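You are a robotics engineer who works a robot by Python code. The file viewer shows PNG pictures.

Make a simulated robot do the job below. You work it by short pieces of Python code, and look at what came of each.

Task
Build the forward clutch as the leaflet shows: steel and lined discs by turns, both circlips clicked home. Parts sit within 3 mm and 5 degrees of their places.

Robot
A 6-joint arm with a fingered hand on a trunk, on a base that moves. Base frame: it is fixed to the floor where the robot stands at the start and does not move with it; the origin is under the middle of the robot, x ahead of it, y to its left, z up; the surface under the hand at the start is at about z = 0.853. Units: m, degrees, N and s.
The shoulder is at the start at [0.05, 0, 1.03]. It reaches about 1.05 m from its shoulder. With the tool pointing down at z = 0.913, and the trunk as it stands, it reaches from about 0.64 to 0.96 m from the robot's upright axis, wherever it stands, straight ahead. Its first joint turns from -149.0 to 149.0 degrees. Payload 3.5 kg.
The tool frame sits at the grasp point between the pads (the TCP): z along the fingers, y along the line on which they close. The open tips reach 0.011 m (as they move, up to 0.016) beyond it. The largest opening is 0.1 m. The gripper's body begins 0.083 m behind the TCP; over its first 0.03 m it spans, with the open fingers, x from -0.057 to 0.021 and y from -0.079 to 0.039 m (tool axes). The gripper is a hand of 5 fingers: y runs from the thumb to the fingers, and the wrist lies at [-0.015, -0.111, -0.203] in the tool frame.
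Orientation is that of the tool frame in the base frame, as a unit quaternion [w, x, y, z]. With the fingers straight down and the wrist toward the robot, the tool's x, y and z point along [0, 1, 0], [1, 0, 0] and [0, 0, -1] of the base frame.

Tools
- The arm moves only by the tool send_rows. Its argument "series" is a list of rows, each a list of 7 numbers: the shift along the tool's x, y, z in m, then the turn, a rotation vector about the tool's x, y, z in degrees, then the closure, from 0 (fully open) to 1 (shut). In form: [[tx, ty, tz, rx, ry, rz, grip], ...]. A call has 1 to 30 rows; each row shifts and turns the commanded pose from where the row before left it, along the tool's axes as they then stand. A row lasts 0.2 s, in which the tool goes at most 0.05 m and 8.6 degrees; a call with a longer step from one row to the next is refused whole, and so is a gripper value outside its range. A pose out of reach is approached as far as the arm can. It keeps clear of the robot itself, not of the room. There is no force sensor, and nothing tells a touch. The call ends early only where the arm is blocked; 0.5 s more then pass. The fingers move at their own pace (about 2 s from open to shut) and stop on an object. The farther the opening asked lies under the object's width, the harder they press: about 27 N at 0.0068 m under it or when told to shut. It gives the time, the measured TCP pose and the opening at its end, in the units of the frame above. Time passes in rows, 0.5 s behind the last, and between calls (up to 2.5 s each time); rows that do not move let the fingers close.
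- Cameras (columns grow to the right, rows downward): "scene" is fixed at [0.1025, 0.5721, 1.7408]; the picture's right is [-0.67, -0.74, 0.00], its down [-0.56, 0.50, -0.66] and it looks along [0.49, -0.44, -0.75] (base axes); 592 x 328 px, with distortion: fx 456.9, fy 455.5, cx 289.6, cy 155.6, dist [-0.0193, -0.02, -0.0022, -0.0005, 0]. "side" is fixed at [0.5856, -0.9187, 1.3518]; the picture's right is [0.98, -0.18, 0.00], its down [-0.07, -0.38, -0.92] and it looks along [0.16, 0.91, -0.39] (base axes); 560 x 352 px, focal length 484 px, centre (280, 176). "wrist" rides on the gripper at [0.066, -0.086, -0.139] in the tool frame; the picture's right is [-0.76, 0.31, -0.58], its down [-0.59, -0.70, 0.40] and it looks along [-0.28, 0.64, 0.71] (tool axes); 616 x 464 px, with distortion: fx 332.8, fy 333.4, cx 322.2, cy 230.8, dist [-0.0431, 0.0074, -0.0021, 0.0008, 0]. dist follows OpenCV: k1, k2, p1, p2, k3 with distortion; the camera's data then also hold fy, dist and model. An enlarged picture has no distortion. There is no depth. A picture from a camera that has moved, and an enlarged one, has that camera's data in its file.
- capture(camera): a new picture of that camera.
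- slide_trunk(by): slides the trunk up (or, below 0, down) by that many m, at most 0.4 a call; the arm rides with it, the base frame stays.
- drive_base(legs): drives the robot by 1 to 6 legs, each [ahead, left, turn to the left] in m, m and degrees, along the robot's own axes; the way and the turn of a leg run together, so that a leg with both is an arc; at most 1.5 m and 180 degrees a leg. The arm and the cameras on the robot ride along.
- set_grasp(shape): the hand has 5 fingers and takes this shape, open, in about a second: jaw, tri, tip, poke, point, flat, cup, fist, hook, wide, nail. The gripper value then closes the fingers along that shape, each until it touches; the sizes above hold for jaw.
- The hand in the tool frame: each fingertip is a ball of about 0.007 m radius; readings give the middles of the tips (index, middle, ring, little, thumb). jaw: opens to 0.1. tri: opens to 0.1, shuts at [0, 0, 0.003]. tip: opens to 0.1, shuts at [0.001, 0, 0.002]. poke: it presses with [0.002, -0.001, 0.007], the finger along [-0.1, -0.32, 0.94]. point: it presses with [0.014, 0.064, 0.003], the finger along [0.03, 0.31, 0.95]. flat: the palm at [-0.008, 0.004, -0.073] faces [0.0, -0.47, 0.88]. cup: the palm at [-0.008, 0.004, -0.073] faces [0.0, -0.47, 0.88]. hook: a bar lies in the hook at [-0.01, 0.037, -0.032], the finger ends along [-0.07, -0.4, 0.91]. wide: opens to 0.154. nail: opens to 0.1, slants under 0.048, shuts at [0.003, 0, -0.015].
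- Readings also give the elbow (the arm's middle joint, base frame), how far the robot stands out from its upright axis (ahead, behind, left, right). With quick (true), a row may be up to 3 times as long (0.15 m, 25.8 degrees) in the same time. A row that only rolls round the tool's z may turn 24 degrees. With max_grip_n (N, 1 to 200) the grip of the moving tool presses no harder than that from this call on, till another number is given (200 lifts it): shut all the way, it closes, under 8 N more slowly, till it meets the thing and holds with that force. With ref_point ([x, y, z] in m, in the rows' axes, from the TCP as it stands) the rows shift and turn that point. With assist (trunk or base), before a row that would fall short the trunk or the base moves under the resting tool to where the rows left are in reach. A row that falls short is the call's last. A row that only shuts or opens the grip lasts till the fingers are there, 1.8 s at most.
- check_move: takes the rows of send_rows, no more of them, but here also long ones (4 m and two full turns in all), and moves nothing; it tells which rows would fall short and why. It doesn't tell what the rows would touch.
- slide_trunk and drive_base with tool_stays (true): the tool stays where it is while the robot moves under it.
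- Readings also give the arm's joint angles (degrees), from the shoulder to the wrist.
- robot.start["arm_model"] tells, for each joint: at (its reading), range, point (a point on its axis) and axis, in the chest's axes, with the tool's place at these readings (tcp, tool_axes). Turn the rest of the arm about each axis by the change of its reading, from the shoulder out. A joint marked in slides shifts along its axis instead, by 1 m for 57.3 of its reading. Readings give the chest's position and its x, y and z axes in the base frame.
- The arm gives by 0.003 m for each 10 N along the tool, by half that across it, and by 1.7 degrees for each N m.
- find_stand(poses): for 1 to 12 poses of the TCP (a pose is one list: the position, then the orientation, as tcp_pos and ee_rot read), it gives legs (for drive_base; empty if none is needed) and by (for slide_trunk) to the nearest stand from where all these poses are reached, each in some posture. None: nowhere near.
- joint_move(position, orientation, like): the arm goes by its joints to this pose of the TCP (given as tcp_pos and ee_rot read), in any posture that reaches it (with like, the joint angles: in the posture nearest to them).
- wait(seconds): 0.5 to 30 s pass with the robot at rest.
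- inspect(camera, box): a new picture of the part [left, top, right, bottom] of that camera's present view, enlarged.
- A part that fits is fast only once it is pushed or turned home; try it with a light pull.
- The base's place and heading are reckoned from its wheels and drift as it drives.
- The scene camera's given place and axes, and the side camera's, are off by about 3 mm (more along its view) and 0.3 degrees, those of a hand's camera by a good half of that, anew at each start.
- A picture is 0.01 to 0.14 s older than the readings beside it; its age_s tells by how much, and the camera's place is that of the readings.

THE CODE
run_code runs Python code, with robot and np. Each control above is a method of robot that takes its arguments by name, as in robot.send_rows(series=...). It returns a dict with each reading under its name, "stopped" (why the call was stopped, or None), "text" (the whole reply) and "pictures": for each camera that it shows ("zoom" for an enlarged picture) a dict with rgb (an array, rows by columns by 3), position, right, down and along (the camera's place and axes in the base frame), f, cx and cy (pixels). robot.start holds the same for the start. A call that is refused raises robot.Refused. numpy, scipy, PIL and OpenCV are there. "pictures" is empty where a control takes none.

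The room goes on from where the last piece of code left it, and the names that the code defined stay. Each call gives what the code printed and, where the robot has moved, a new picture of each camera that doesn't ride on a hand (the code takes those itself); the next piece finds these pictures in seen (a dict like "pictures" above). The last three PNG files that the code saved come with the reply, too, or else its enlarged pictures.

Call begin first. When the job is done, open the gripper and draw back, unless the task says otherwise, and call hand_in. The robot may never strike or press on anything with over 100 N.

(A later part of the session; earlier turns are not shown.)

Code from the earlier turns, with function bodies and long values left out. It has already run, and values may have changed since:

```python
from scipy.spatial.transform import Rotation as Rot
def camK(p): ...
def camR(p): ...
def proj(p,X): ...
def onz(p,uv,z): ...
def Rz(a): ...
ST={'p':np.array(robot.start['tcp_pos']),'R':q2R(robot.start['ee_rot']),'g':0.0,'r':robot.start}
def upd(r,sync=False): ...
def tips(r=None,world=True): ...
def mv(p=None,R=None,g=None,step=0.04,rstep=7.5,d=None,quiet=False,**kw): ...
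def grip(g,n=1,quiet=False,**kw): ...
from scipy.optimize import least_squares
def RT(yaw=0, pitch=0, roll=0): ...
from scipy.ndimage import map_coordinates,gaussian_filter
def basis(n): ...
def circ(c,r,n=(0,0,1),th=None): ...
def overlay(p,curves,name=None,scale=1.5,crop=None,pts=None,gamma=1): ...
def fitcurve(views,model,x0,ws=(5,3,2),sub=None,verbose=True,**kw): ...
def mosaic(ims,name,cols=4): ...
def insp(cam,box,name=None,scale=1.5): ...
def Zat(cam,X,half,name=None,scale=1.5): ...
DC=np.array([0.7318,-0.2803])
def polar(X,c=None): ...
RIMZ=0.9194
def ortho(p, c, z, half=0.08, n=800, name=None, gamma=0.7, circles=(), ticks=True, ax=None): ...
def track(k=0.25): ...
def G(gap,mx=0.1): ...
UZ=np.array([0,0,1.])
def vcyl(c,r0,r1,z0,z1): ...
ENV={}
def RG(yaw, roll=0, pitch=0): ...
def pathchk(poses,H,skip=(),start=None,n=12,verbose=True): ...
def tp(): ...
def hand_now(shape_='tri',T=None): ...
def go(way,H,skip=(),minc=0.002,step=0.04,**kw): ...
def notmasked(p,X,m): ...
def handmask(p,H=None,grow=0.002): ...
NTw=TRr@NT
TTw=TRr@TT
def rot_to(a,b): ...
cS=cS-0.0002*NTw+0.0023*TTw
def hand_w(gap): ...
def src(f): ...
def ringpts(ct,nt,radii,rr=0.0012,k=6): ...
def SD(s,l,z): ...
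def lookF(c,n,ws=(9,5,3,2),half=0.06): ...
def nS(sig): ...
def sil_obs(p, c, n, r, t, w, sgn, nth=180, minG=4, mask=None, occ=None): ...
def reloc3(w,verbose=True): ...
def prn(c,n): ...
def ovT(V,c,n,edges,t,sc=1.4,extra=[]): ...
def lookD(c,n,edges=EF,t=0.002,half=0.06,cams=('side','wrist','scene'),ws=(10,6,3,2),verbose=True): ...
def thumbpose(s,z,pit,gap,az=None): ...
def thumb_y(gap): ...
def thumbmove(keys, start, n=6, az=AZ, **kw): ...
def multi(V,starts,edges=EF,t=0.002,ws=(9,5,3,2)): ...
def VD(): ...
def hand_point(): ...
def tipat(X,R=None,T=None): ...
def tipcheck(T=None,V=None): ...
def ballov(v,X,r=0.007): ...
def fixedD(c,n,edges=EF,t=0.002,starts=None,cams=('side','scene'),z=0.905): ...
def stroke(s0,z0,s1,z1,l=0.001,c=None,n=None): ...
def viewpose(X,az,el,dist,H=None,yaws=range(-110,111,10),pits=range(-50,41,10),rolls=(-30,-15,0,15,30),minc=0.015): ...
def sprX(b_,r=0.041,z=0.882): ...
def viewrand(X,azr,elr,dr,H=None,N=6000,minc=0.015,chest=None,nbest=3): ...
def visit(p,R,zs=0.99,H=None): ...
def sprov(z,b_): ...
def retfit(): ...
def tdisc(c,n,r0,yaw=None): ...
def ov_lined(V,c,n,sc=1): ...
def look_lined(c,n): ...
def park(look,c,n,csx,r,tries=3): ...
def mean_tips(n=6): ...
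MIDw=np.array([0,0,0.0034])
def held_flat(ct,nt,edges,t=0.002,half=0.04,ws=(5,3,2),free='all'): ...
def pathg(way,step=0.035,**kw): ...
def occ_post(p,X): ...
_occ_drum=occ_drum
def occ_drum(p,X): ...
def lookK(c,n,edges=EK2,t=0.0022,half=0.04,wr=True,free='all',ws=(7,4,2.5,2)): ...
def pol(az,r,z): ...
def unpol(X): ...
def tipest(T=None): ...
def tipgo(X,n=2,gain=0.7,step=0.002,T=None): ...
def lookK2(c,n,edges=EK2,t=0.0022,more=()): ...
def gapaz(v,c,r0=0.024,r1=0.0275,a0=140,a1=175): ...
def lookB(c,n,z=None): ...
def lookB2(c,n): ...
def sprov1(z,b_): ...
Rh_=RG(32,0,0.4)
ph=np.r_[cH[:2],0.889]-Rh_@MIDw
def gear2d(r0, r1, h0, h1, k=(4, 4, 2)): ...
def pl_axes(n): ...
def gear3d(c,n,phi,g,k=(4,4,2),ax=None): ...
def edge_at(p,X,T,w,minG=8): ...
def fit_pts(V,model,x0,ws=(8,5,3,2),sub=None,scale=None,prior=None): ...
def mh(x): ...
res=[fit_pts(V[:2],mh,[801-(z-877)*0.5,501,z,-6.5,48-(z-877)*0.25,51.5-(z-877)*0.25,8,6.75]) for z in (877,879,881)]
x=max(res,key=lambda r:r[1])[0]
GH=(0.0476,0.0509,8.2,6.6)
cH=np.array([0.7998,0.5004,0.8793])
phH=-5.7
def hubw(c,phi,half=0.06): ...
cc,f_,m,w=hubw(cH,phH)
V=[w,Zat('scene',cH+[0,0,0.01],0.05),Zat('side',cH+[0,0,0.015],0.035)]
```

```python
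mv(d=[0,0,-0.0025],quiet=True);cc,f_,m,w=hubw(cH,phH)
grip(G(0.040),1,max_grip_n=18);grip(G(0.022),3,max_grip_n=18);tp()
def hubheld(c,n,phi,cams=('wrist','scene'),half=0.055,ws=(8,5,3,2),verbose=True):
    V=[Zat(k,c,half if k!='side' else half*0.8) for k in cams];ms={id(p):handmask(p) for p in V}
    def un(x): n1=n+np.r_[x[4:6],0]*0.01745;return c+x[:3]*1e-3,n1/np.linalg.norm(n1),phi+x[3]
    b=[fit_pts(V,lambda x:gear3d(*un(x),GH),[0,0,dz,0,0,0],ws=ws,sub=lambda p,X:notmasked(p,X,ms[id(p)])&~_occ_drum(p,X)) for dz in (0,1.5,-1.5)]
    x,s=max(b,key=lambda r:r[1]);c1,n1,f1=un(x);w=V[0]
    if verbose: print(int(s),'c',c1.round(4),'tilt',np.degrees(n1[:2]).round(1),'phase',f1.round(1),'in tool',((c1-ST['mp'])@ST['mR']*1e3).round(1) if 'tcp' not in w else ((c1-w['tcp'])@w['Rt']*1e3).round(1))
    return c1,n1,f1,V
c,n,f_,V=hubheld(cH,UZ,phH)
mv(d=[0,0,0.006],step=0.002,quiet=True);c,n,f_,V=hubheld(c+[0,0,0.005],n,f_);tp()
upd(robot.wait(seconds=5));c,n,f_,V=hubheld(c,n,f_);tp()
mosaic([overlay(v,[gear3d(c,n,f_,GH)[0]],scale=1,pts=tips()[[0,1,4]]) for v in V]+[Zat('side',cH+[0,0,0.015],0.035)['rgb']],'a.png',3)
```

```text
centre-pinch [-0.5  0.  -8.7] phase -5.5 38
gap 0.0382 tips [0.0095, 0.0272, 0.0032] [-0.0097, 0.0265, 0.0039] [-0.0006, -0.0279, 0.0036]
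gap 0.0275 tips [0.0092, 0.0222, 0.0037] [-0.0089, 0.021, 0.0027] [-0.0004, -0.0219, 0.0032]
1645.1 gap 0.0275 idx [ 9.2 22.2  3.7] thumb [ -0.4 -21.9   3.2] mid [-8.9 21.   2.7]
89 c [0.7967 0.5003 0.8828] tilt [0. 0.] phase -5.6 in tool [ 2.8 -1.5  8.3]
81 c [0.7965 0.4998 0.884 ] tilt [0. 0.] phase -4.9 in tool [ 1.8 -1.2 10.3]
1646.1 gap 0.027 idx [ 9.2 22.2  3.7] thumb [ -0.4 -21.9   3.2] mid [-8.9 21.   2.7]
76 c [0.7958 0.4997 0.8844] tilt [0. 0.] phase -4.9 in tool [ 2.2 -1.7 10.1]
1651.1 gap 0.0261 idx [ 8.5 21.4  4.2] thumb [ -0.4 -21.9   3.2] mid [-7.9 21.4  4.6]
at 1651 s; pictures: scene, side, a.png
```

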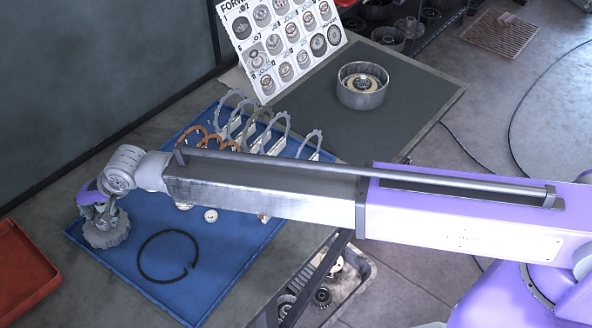

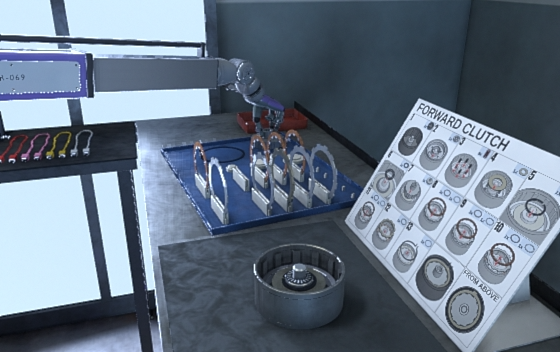

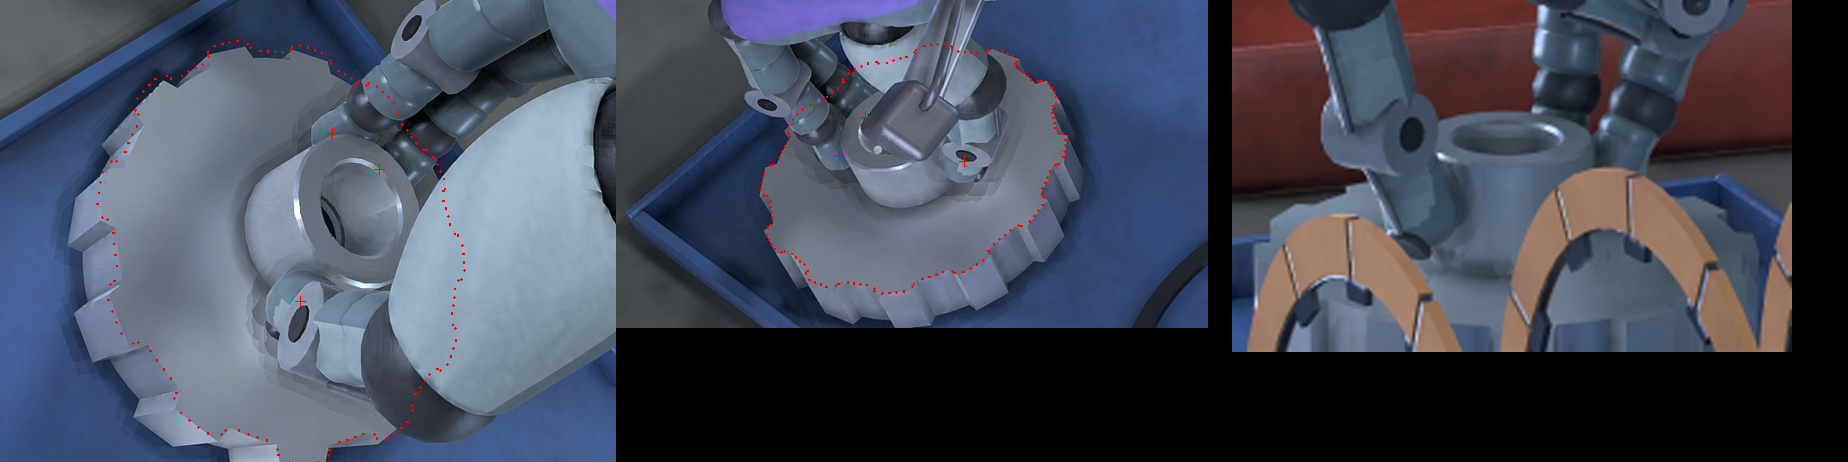

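```python
def pl_axes(n):
    x,y,z=n;return np.array([1-x*x/(1+z),-x*y/(1+z),-x]),np.array([-x*y/(1+z),1-y*y/(1+z),-y])
c,n,f_,V=hubheld(c,n,f_,ws=(12,8,5,3,2));c,n,f_,V=hubheld(c,n,f_)
mosaic([overlay(v,[gear3d(c,n,f_,GH)[0]],scale=1.4,pts=tips()[[0,1,4]]) for v in V],'a.png',2)
```

```text
75 c [0.7974 0.4991 0.8815] tilt [0.9 0.5] phase -5.1 in tool [ 0.8 -0.7 13. ]
70 c [0.7972 0.4991 0.8817] tilt [0.9 0.4] phase -5.1 in tool [ 0.9 -0.9 12.8]
at 1651 s; pictures: a.png
```

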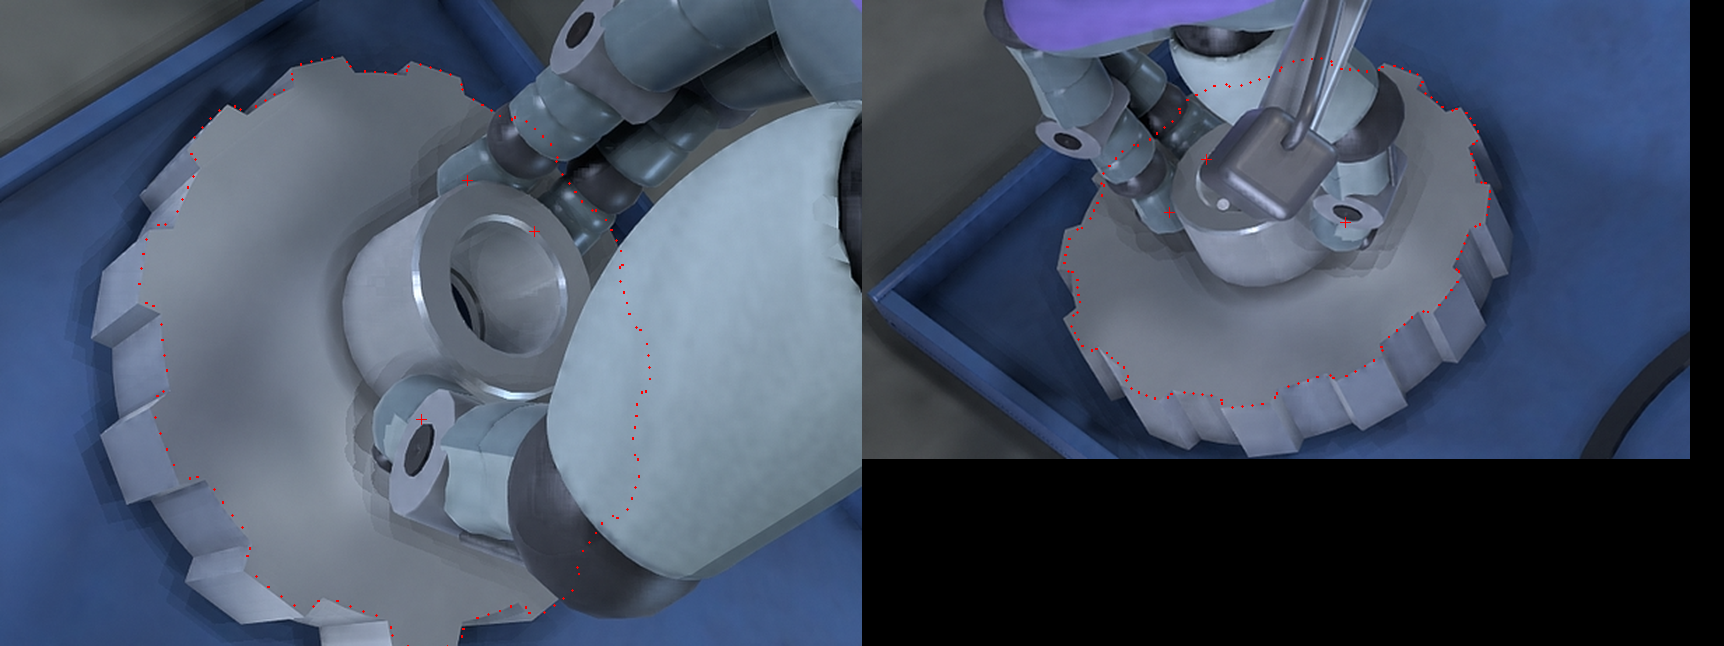

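```python
mv(d=[0,0,0.015],step=0.004,quiet=True);c=c+[0,0,0.015]
box=[100,170,420,411];A=insp('wrist',box)['rgb']
c,n,f_,V=hubheld(c,n,f_);tp()
upd(robot.wait(seconds=10));B=insp('wrist',box)['rgb'];c,n,f_,V=hubheld(c,n,f_);tp()
mosaic([A,B,np.clip(np.abs(A.astype(int)-B)*4,0,255).astype(np.uint8)],'a.png',3)
```

```text
120 c [0.7981 0.498  0.9006] tilt [ 0.  -0.5] phase -4.7 in tool [ 0.6 -0.9 13.4]
1652.3 gap 0.0261 idx [ 8.5 21.4  4.2] thumb [ -0.4 -21.9   3.2] mid [-7.9 21.4  4.6]
102 c [0.7973 0.4985 0.9008] tilt [0.9 0. ] phase -4.4 in tool [ 0.9 -1.3 12.8]
1662.3 gap 0.026 idx [ 9.1 20.8  4.1] thumb [ -0.4 -21.9   3.2] mid [-9.3 20.7  4.1]
at 1662 s; pictures: scene, side, a.png
```

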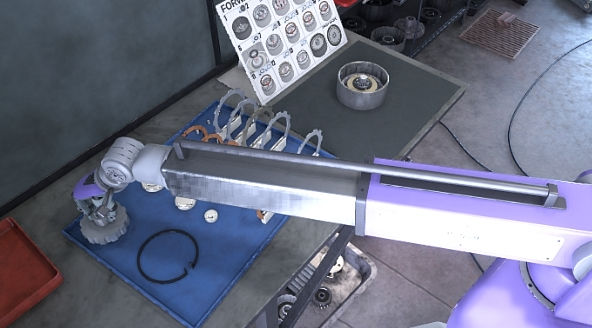

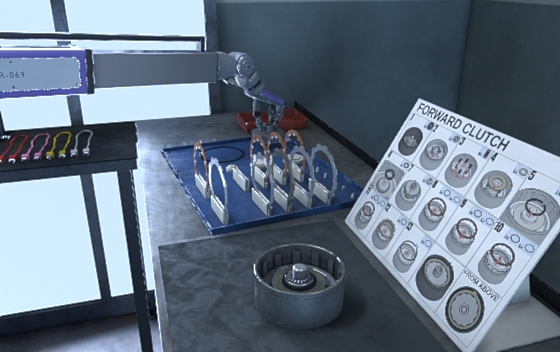

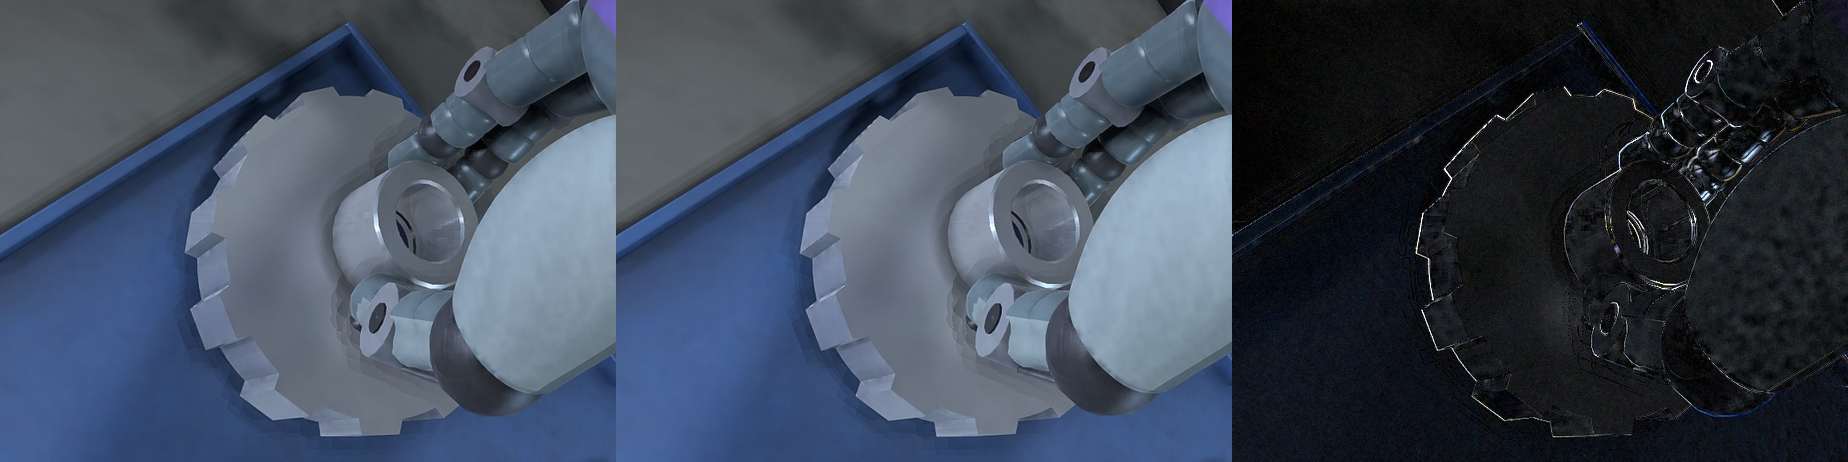

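```python
ENV.pop('hub',None);ENV.pop('hubboss',None)
cth=np.array([0.0008,-0.001,0.013]);Hhh=np.vstack([hand_w(0.03),ringpts(cth,UZ,[0.051,0.03]),ringpts(cth+[0,0,0.024],UZ,[0.051])])
Rk=RG(-30.8,0,0.4);pk=np.r_[DC,0.952]-Rk@cth
p0=ST['p'].copy()
way=[(np.r_[p0[:2]*0.96,1.05],ST['R'],0.015),(np.array([0.74,0.12,1.05]),RG(5,0,0.4)),(np.r_[pk[:2],1.04],Rk),(pk,Rk,0.015)]
cl,ok=pathchk([w_[:2] for w_ in way],Hhh)
if cl>0.005 and ok:
    pathg(way,step=0.025);track();robot.wait(seconds=0.5);tp()
    c,n,f_,V=hubheld(ST['mp']+ST['mR']@cth,UZ,f_-62.8+60,cams=('wrist','scene','side'),ws=(12,8,5,3,2));prn(c,n)
    mosaic([overlay(v,[gear3d(c,n,f_,GH)[0]],scale=1) for v in V],'a.png',3)
```

```text
path clearance (0.0174, 'wall', (1, -52, 37), array([ 0.732, -0.281,  0.965])) IK bad [] 0 end q [ 22.5  87.7   0.    8.3  -6.3 -50.8  10.7]
1673.3 gap 0.025 idx [ 8.6 20.8  3.7] thumb [ -0.4 -21.9   3.2] mid [-9.3 20.7  4.1]
143 c [ 0.7319 -0.2805  0.949 ] tilt [-0. -0.] phase -4.6 in tool [ 0.4 -1.2 14.9]
ring s,l,z [  0.1  -0.1 949. ] slope -0.0 side tilt -0.0
at 1674 s; pictures: scene, side, a.png
```

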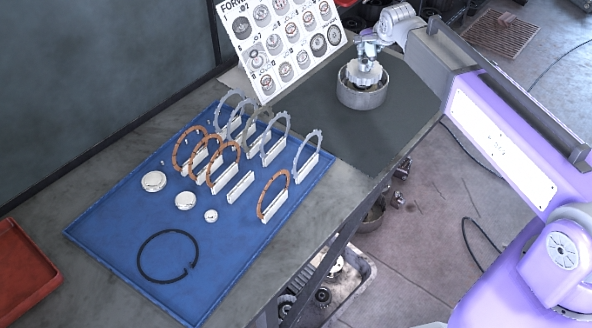

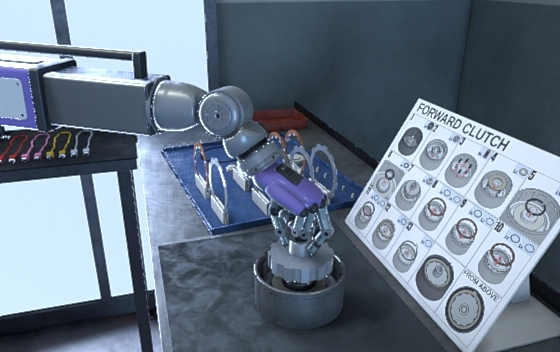

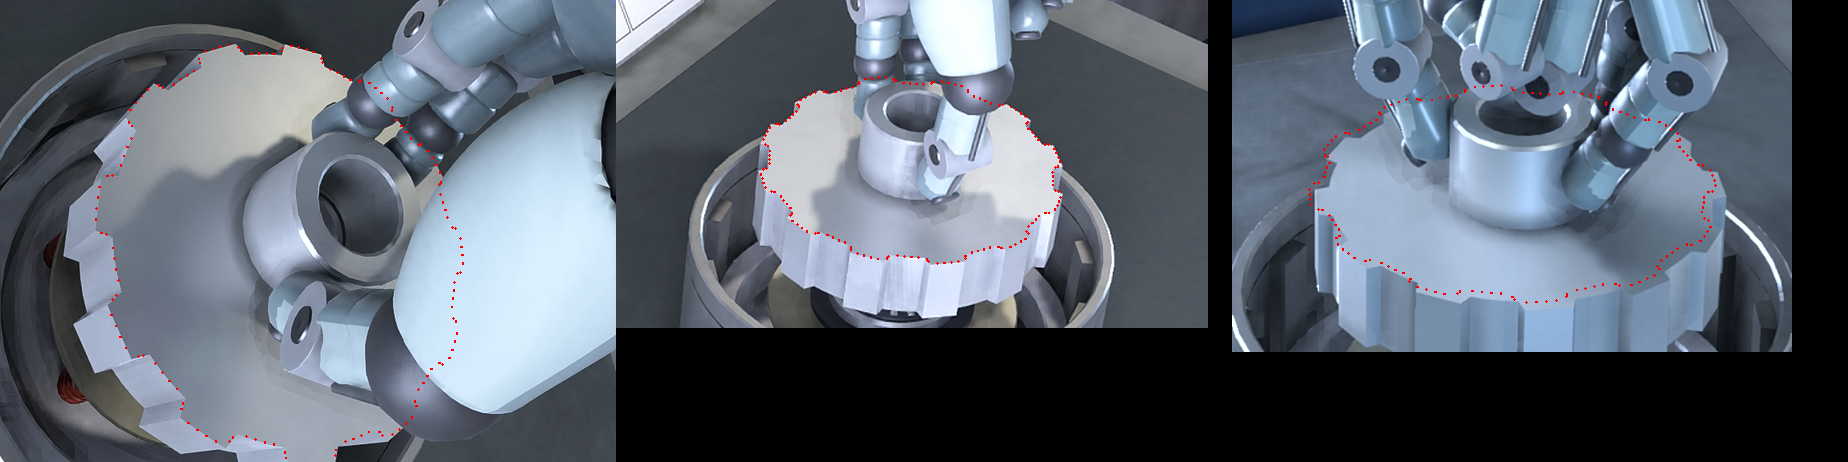

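```python
Q=Rz(-3.3);mv(c+Q@(ST['p']-c)+[0,0,-0.012],Q@ST['R'],step=0.004,quiet=True);c=c+[0,0,-0.012];f_-=3.3
for zt in (0.929,0.9275,0.9275):
    c,n,f_,V=hubheld(c,n,f_,cams=('scene','side'),ws=(10,6,3,2),verbose=False);prn(c,n)
    d=SD(0.0001,0,zt)-c;d[:2]*=0.7;mv(d=d,step=0.003,quiet=True);c=c+d
c,n,f_,V=hubheld(c,n,f_,cams=('scene','side'));prn(c,n);w=Zat('wrist',c,0.06)
mosaic([overlay(v,[gear3d(c,n,f_,GH)[0]],scale=1) for v in [w]+V],'a.png',3);tp()
```

```text
ring s,l,z [  1.9  -0.4 935.3] slope 0.1 side tilt -0.7
ring s,l,z [  0.8  -0.6 929.5] slope -0.5 side tilt -0.2
ring s,l,z [ -0.5  -0.3 927.3] slope -0.1 side tilt -0.7
121 c [ 0.7322 -0.2804  0.9271] tilt [-0.4 -0.5] phase -9.3 in tool [ 1.4  0.5 16.8]
ring s,l,z [  0.4   0.  927.1] slope -0.2 side tilt -0.6
1677.1 gap 0.025 idx [ 8.6 20.8  3.7] thumb [  2.  -23.2   2.6] mid [-9.3 20.7  4.1]
at 1677 s; pictures: scene, side, a.png
```

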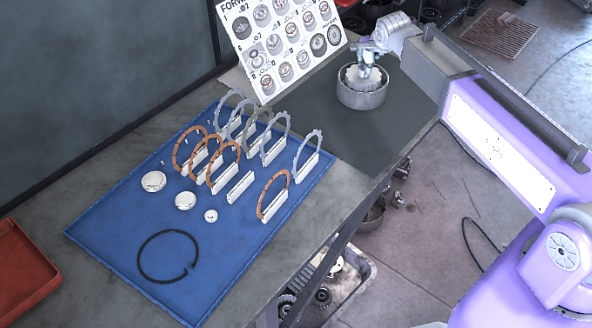

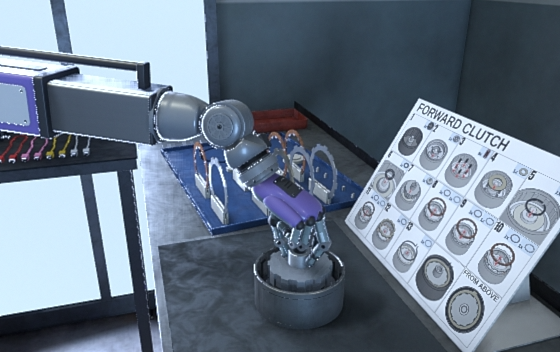

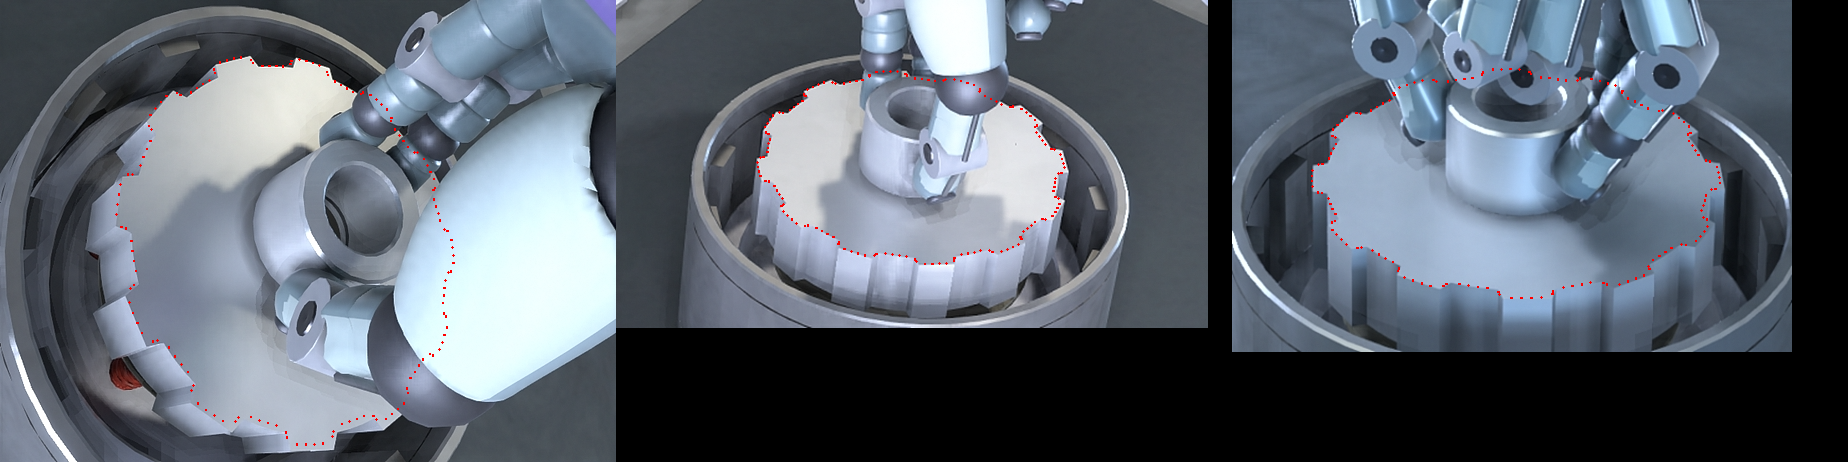

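```python
for k,s in enumerate((0.002,0.002,0.002,0.003,0.004,0.004,0.003,0.002,0.002)):
    z0=c[2];h0=ST['p'][2];d=SD(0.0001,0,0.9)-c;d[:2]*=0.5;d[2]=-s;mv(d=d,step=0.002,quiet=True)
    c,n,f_,V=hubheld(c+d*[1,1,0.7],n,f_,cams=('scene','side'),ws=(10,6,3,2),verbose=False);print('cmd',ST['p'][2].round(4),'hand',ST['mp'][2],'ph',f_.round(1),end=' ');prn(c,n)
    if c[2]<0.9062 or (k>0 and z0-c[2]<0.2*s and stalled): break
    stalled=z0-c[2]<0.3*s
w=Zat('wrist',c,0.06)
mosaic([overlay(v,[gear3d(c,n,f_,GH)[0]],scale=1) for v in [w]+V],'a.png',3);tp()
```

```text
cmd 0.9427 hand 0.9424 ph -7.5 ring s,l,z [  0.7   1.2 925.5] slope 0.1 side tilt -1.9
cmd 0.9407 hand 0.9401 ph -10.5 ring s,l,z [  0.6   0.5 923.6] slope -0.2 side tilt -1.2
cmd 0.9387 hand 0.939 ph -8.6 ring s,l,z [ -0.   -0.2 922.1] slope -0.5 side tilt -1.3
cmd 0.9357 hand 0.9351 ph -8.9 ring s,l,z [  0.4   0.5 918.7] slope -0.2 side tilt -0.9
cmd 0.9317 hand 0.9307 ph -8.5 ring s,l,z [  0.4  -0.4 914.6] slope -0.4 side tilt -0.7
cmd 0.9277 hand 0.9277 ph -8.9 ring s,l,z [ -0.3  -0.1 910.6] slope -0.4 side tilt -1.8
cmd 0.9247 hand 0.9254 ph -8.9 ring s,l,z [ -0.6  -0.1 908. ] slope -0.4 side tilt -1.3
cmd 0.9227 hand 0.9233 ph -7.9 ring s,l,z [ -0.4  -0.2 906.8] slope -0.3 side tilt -0.1
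cmd 0.9207 hand 0.9228 ph -8.3 ring s,l,z [  0.2  -0.1 906.7] slope -0.2 side tilt -0.1
1685.1 gap 0.0262 idx [ 8.  20.5  4.8] thumb [ -0.4 -22.    3.3] mid [-8.8 20.7  4.1]
at 1685 s; pictures: scene, side, a.png
```

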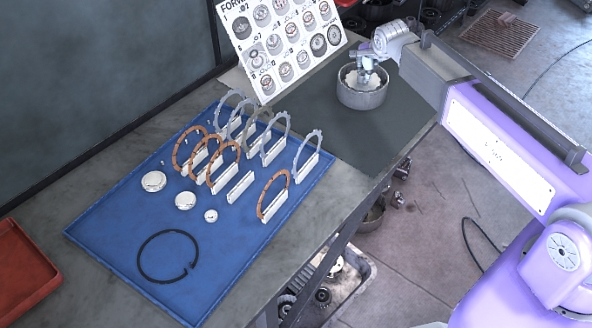

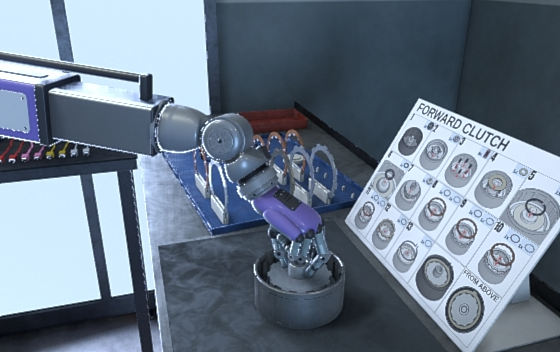

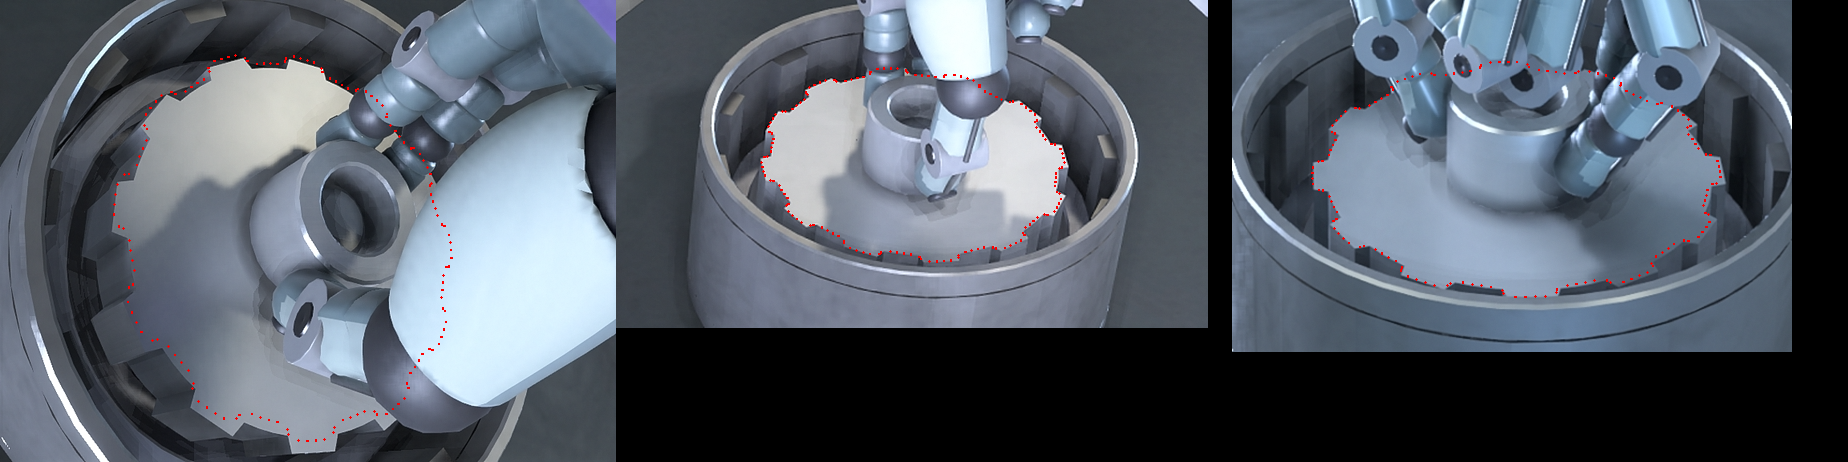

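```python
mv(d=[0,0,0.001],quiet=True);grip(G(0.055),2,max_grip_n=200);mv(d=[0,0,0.025],step=0.006,quiet=True);mv(d=[0,0,0.04],quiet=True);track()
Hn=hand_now();ENV['hubD']=vcyl(DC,0,0.051,0.8824,0.9067);ENV['bossD']=vcyl(DC,0,0.018,0.9067,0.927)
go([(np.array([0.70,-0.345,0.985]),RT(-10,-22))],Hn);track();robot.wait(seconds=0.5)
V=VD()
def hubfit(V,phi,z=0.9067):
    ms={id(p):handmask(p) for p in V};c0=np.r_[DC,z]
    def un(x): n1=UZ+np.r_[x[4:6],0]*0.01745;return c0+x[:3]*1e-3,n1/np.linalg.norm(n1),x[3]
    b=[fit_pts(V,lambda x:gear3d(*un(x),GH),[0,0,0,phi+dp,0,0],ws=(6,4,2.5,2),sub=lambda p,X:notmasked(p,X,ms[id(p)])&~_occ_drum(p,X)) for dp in (0,-3,3)]
    x,s=max(b,key=lambda r:r[1]);c,n,f=un(x);print('hub',int(s),'phase',f.round(1),end=' ');prn(c,n);return c,n,f
c,n,phH=hubfit(V,f_)
mosaic([overlay(v,[gear3d(c,n,phH,GH)[0],circ(np.r_[DC,0.927],0.0175)],scale=1) for v in V],'a.png',3)
ortho(V[1],DC,0.908,0.075,name='b.png')
```

```text
gap 0.0563 tips [0.0103, 0.0335, 0.0035] [-0.0088, 0.0356, 0.0042] [0.0001, -0.0354, 0.0028]
path clearance (0.0415, 'wall', (-9, 36, 4), array([ 0.7  , -0.345,  0.985])) IK bad [] 0 end q [ 29.7  91.8   0.   13.4   5.1 -77.6 -20.2]
rim fix [ 0.9  0.1 -1. ] 255 hub 194 phase -8.9 ring s,l,z [ -0.3  -0.5 907. ] slope -0.4 side tilt 0.0
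at 1692 s; pictures: scene, side, a.png, b.png
```

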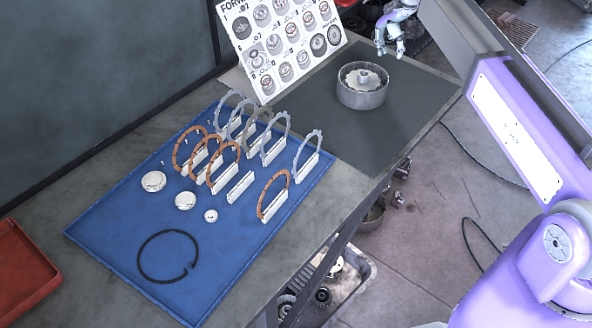

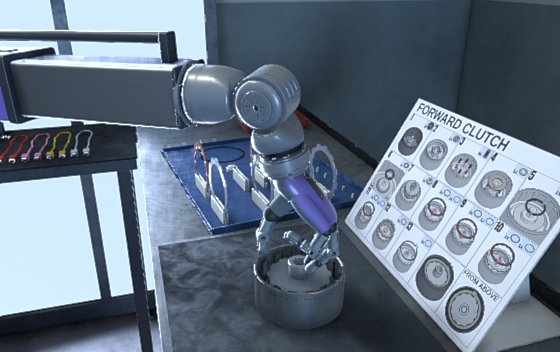

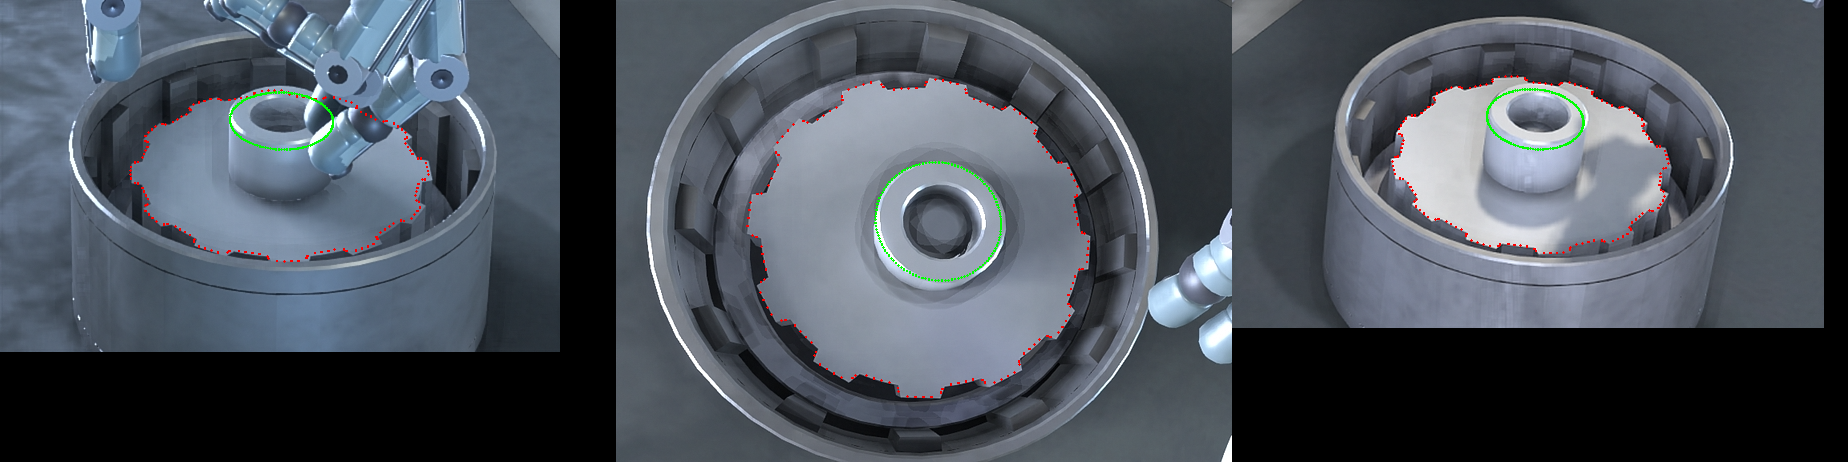

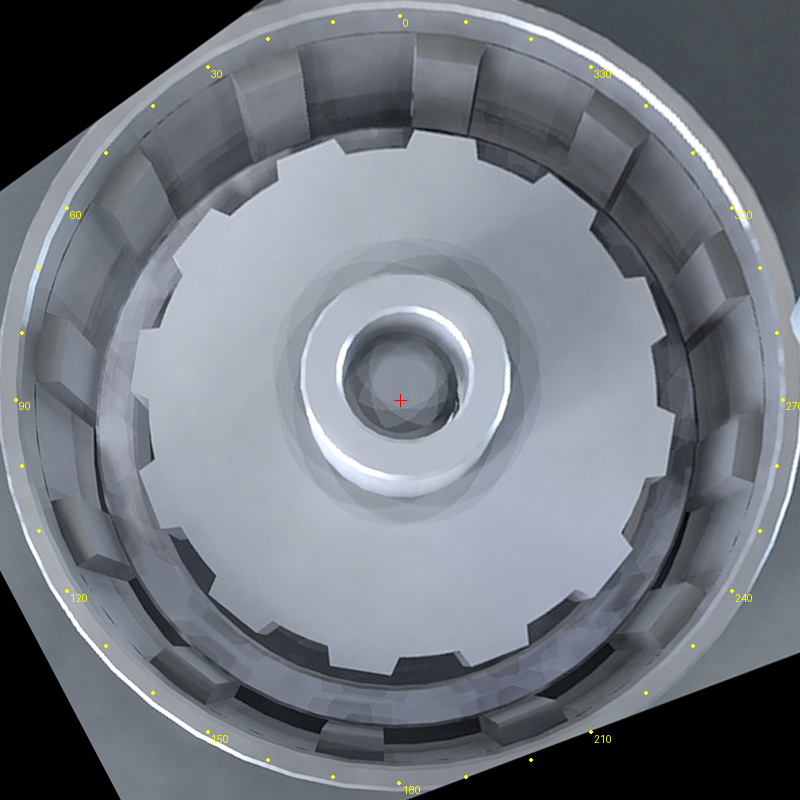

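```python
def outline(kind,d,k=(3,3,2),nc=72):
    # d: (circle radius, root r, tip r, root half width, tip half width)
    Z,T,kd=gear2d(*d[1:5],k=k);E=np.exp(1j*np.linspace(0,2*np.pi,nc,endpoint=False)+0.02j);sg=-1j if kind=='S' else 1j
    return np.r_[Z,d[0]*E],np.r_[T,1j*E],np.r_[T*sg,1j*E*(-sg)],np.r_[kd,np.full(nc,3)]
def to3(Z,D): return np.outer(Z.real,D[:,0])+np.outer(Z.imag,D[:,1])
def occ_cyl(p,X,r,z0,z1):
    o=np.array(p['position']);d=o-X;out=np.zeros(len(X),bool)
    ta=np.clip((z0-X[:,2])/d[:,2],0,1);tb=np.clip((z1-X[:,2])/d[:,2],0,1);lo,hi=np.minimum(ta,tb),np.maximum(ta,tb)
    q=X[:,:2]-DC;t=np.clip(-(q*d[:,:2]).sum(1)/(d[:,:2]**2).sum(1),lo,hi)
    return (hi>lo)&(np.linalg.norm(q+t[:,None]*d[:,:2],axis=1)<r)
def occ_all(p,X): return _occ_drum(p,X)|occ_cyl(p,X,0.0185,0.9067,0.9285)|occ_cyl(p,X,0.0485,0.882,0.9067)
def disc_obs(p,c,D,kind,d,t,w,mask=None,occ=occ_all,k=(3,3,2),minG=8):
    Z,T,M,kd=outline(kind,d,k);X=c+to3(Z,D);v=np.array(p['position'])-X
    side=np.sign(v@D[:,2])*np.where((to3(M,D)*v).sum(1)>0,-1,1);X=X+np.outer(side,D[:,2])*t/2
    e,nn,ok=edge_at(p,X,to3(T,D),w,minG)
    vis=np.ones(len(X),bool)
    if mask is not None: vis&=notmasked(p,X,mask)
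    if occ is not None: vis&=~occ(p,X)
    return side,e,nn,ok&vis,X,vis
def fit_disc(V,c0,D0,kind,d,t,ws=(8,5,3,2),dims=False,masks=None,occ=occ_all,free=None):
    x=np.zeros(11 if dims else 6);d=np.array(d,float);masks=masks or [None]*len(V);fr=np.ones(6) if free is None else np.array(free,float)
    def un(x):
        y=x[:6]*fr;return c0+y[:3]*1e-3,D0@Rot.from_rotvec(y[3:6],degrees=True).as_matrix(),(d+x[6:]*[1e-3,1e-3,1e-3,1,1] if dims else d)
    for w in ws:
        c,D,dd=un(x);O=[(p,)+disc_obs(p,c,D,kind,dd,t,w,m,occ)[:4] for p,m in zip(V,masks)];Z0=outline(kind,dd)[0]
        def f(x):
            c,D,dd=un(x);X=c+to3(outline(kind,dd)[0] if dims else Z0,D)
            return np.concatenate([((pj(p,X[ok]+np.outer(sd[ok],D[:,2])*t/2)-e[ok])*nn[ok]).sum(1) for p,sd,e,nn,ok in O if ok.any()]+[x*0.01])
        x=least_squares(f,x,loss='cauchy',f_scale=max(0.6,w/6),max_nfev=20).x
    c,D,dd=un(x);return c,D,np.exp(-(f(x)[:-len(x)]/0.8)**2).sum(),dd
def pj(p,X):
    if 'KR' not in p: K,dd=camK(p);p['KR']=(K,np.any(np.array(dd)!=0),camR(p))
    K,dist,R=p['KR']
    if dist: return proj(p,X)
    Y=(X-np.array(p['position']))@R.T;return np.c_[K[0,0]*Y[:,0]/Y[:,2]+K[0,2],K[1,1]*Y[:,1]/Y[:,2]+K[1,2]]
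def ov_disc(V,c,D,kind,d,t,sc=1,pts=None):
    out=[]
    for p in V:
        sd,e,nn,ok,X,vis=disc_obs(p,c,D,kind,d,t,2,k=(4,4,2));out.append(overlay(p,[X[vis] if vis.any() else X[:1]],scale=sc,pts=pts))
    return out
def Drack(ph): return np.c_[UZ,-TTw,np.cross(UZ,-TTw)]@Rz(ph)
print(Drack(0)[:,2],NTw)
DS=[0.0525,0.0615,0.0665,8,7.2];DL=[0.062,0.052,0.0485,6.5,5]
cS1=np.r_[(cS-0.15*NTw-0.142*TTw)[:2],0.922];cL1=np.r_[(cS-0.15*NTw)[:2],0.9175]
mv(np.array([0.70,-0.345,1.05]),RG(-20,0,0),quiet=True);track()
RES={}
for nm,c0,kind,d in (('S1',cS1,'S',DS),('L1',cL1,'L',DL)):
    V=[Zat('scene',c0,0.07),Zat('side',c0,0.068)]
    b=[fit_disc(V,c0+dT*TTw,Drack(ph),kind,d,0.0025,ws=(10,6,3,2),occ=None) for ph in range(0,30,5) for dT in (0,-0.004,0.004)];b.sort(key=lambda r:-r[2])
    c,D,s,_=b[0];c,D,s,dd=fit_disc(V,c,D,kind,d,0.0025,ws=(4,3,2,2),dims=True,occ=None);print(nm,[int(r[2]) for r in b[:5]],int(s),c.round(4),(dd*[1e3,1e3,1e3,1,1]).round(2));RES[nm]=(V,c,D,kind,dd)
mosaic(sum([ov_disc(*RES[k],0.0025,1.55) for k in RES],[]),'a.png',2)
```

```text
[0.9714 0.2373 0.    ] [0.9714 0.2373 0.    ]
S1 [162, 160, 158, 157, 157] 221 [0.6211 0.0462 0.9217] [52.41 62.72 67.12  7.1   6.13]
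L1 [140, 139, 135, 131, 131] 154 [0.5873 0.1832 0.9177] [62.46 52.5  49.09  4.48  4.4 ]
at 1694 s; pictures: scene, side, a.png
```

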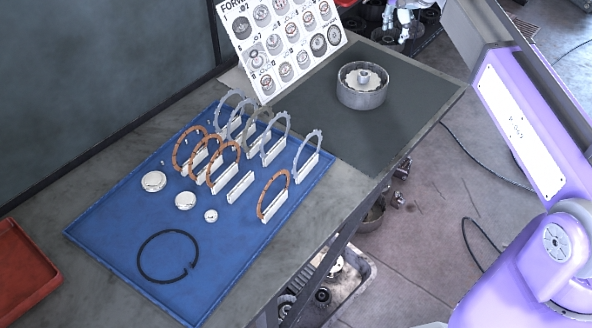

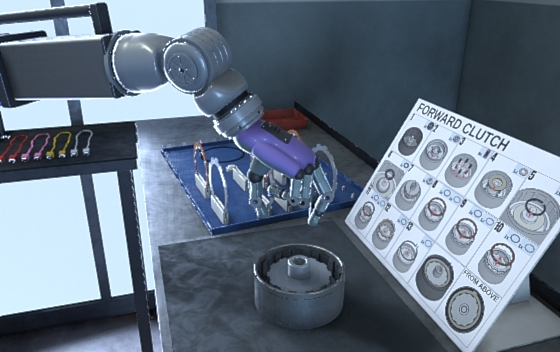

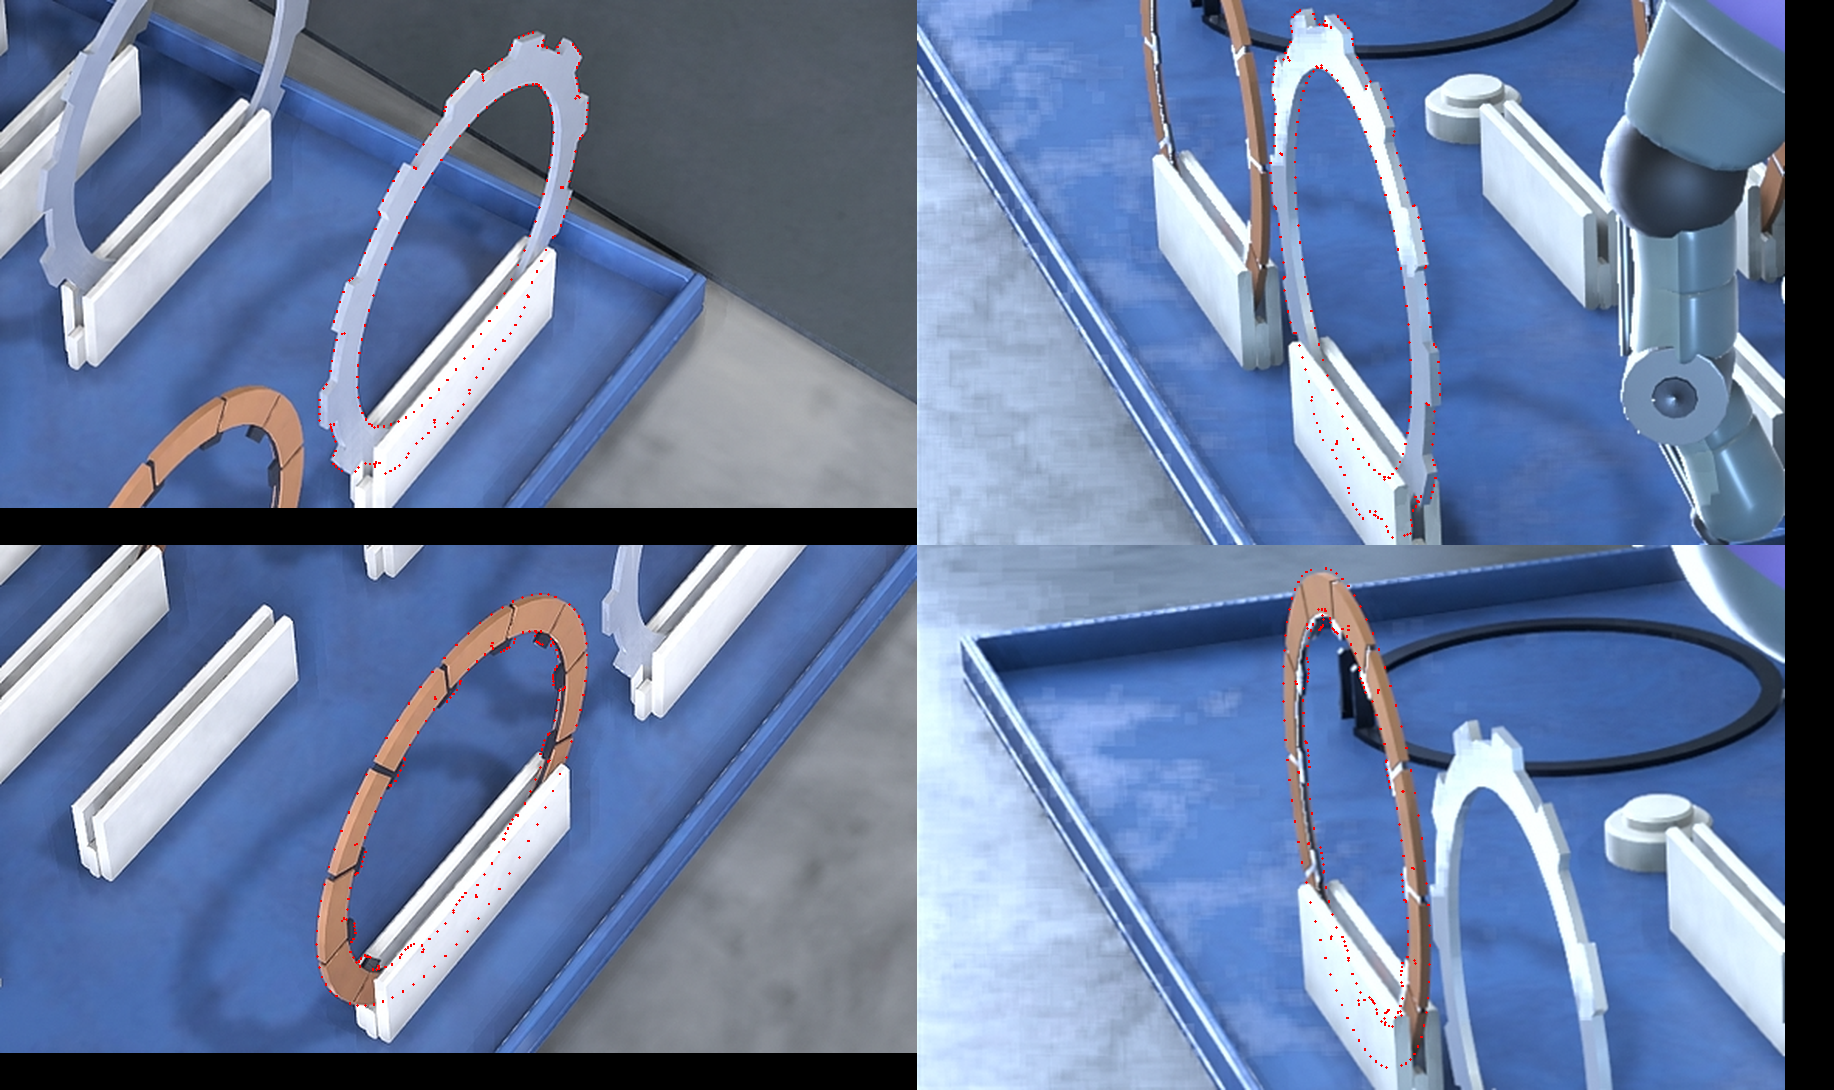

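```python
go([(np.array([0.715,-0.345,0.975]),RT(-10,-22))],Hn);track();robot.wait(seconds=0.5)
w=Zat('wrist',np.r_[DC,0.91],0.08);d_=reloc3(w);print(polar(w['position']))
I=[]
for az in (352+15,97,187+15,277):
    X=pol(az,0.066,0.914);z=Zat('wrist',X,0.018);z['position']=z['position']+d_
    th=np.radians(az+np.arange(-25,25,1.5));cu=[np.c_[DC[0]+r*np.cos(th),DC[1]+r*np.sin(th),np.full(len(th),zz)] for r,zz in ((0.0725,RIMZ),(0.0675,RIMZ),(0.0685,RIMZ),(0.064,0.909),(0.0685,0.909))]
    I.append(overlay(z,cu,scale=1.5,gamma=0.7))
mosaic(I,'a.png',2)
```

```text
path clearance (0.0317, 'wall', (-9, 36, 4), array([ 0.715, -0.345,  0.975])) IK bad [] 0 end q [ 29.1  90.9   0.   14.2   5.  -76.8 -19.6]
rim fix [ 0.7 -1.5 -1.2] 288 [  0.0342 174.1479   1.1379]
at 1695 s; pictures: scene, side, a.png
```

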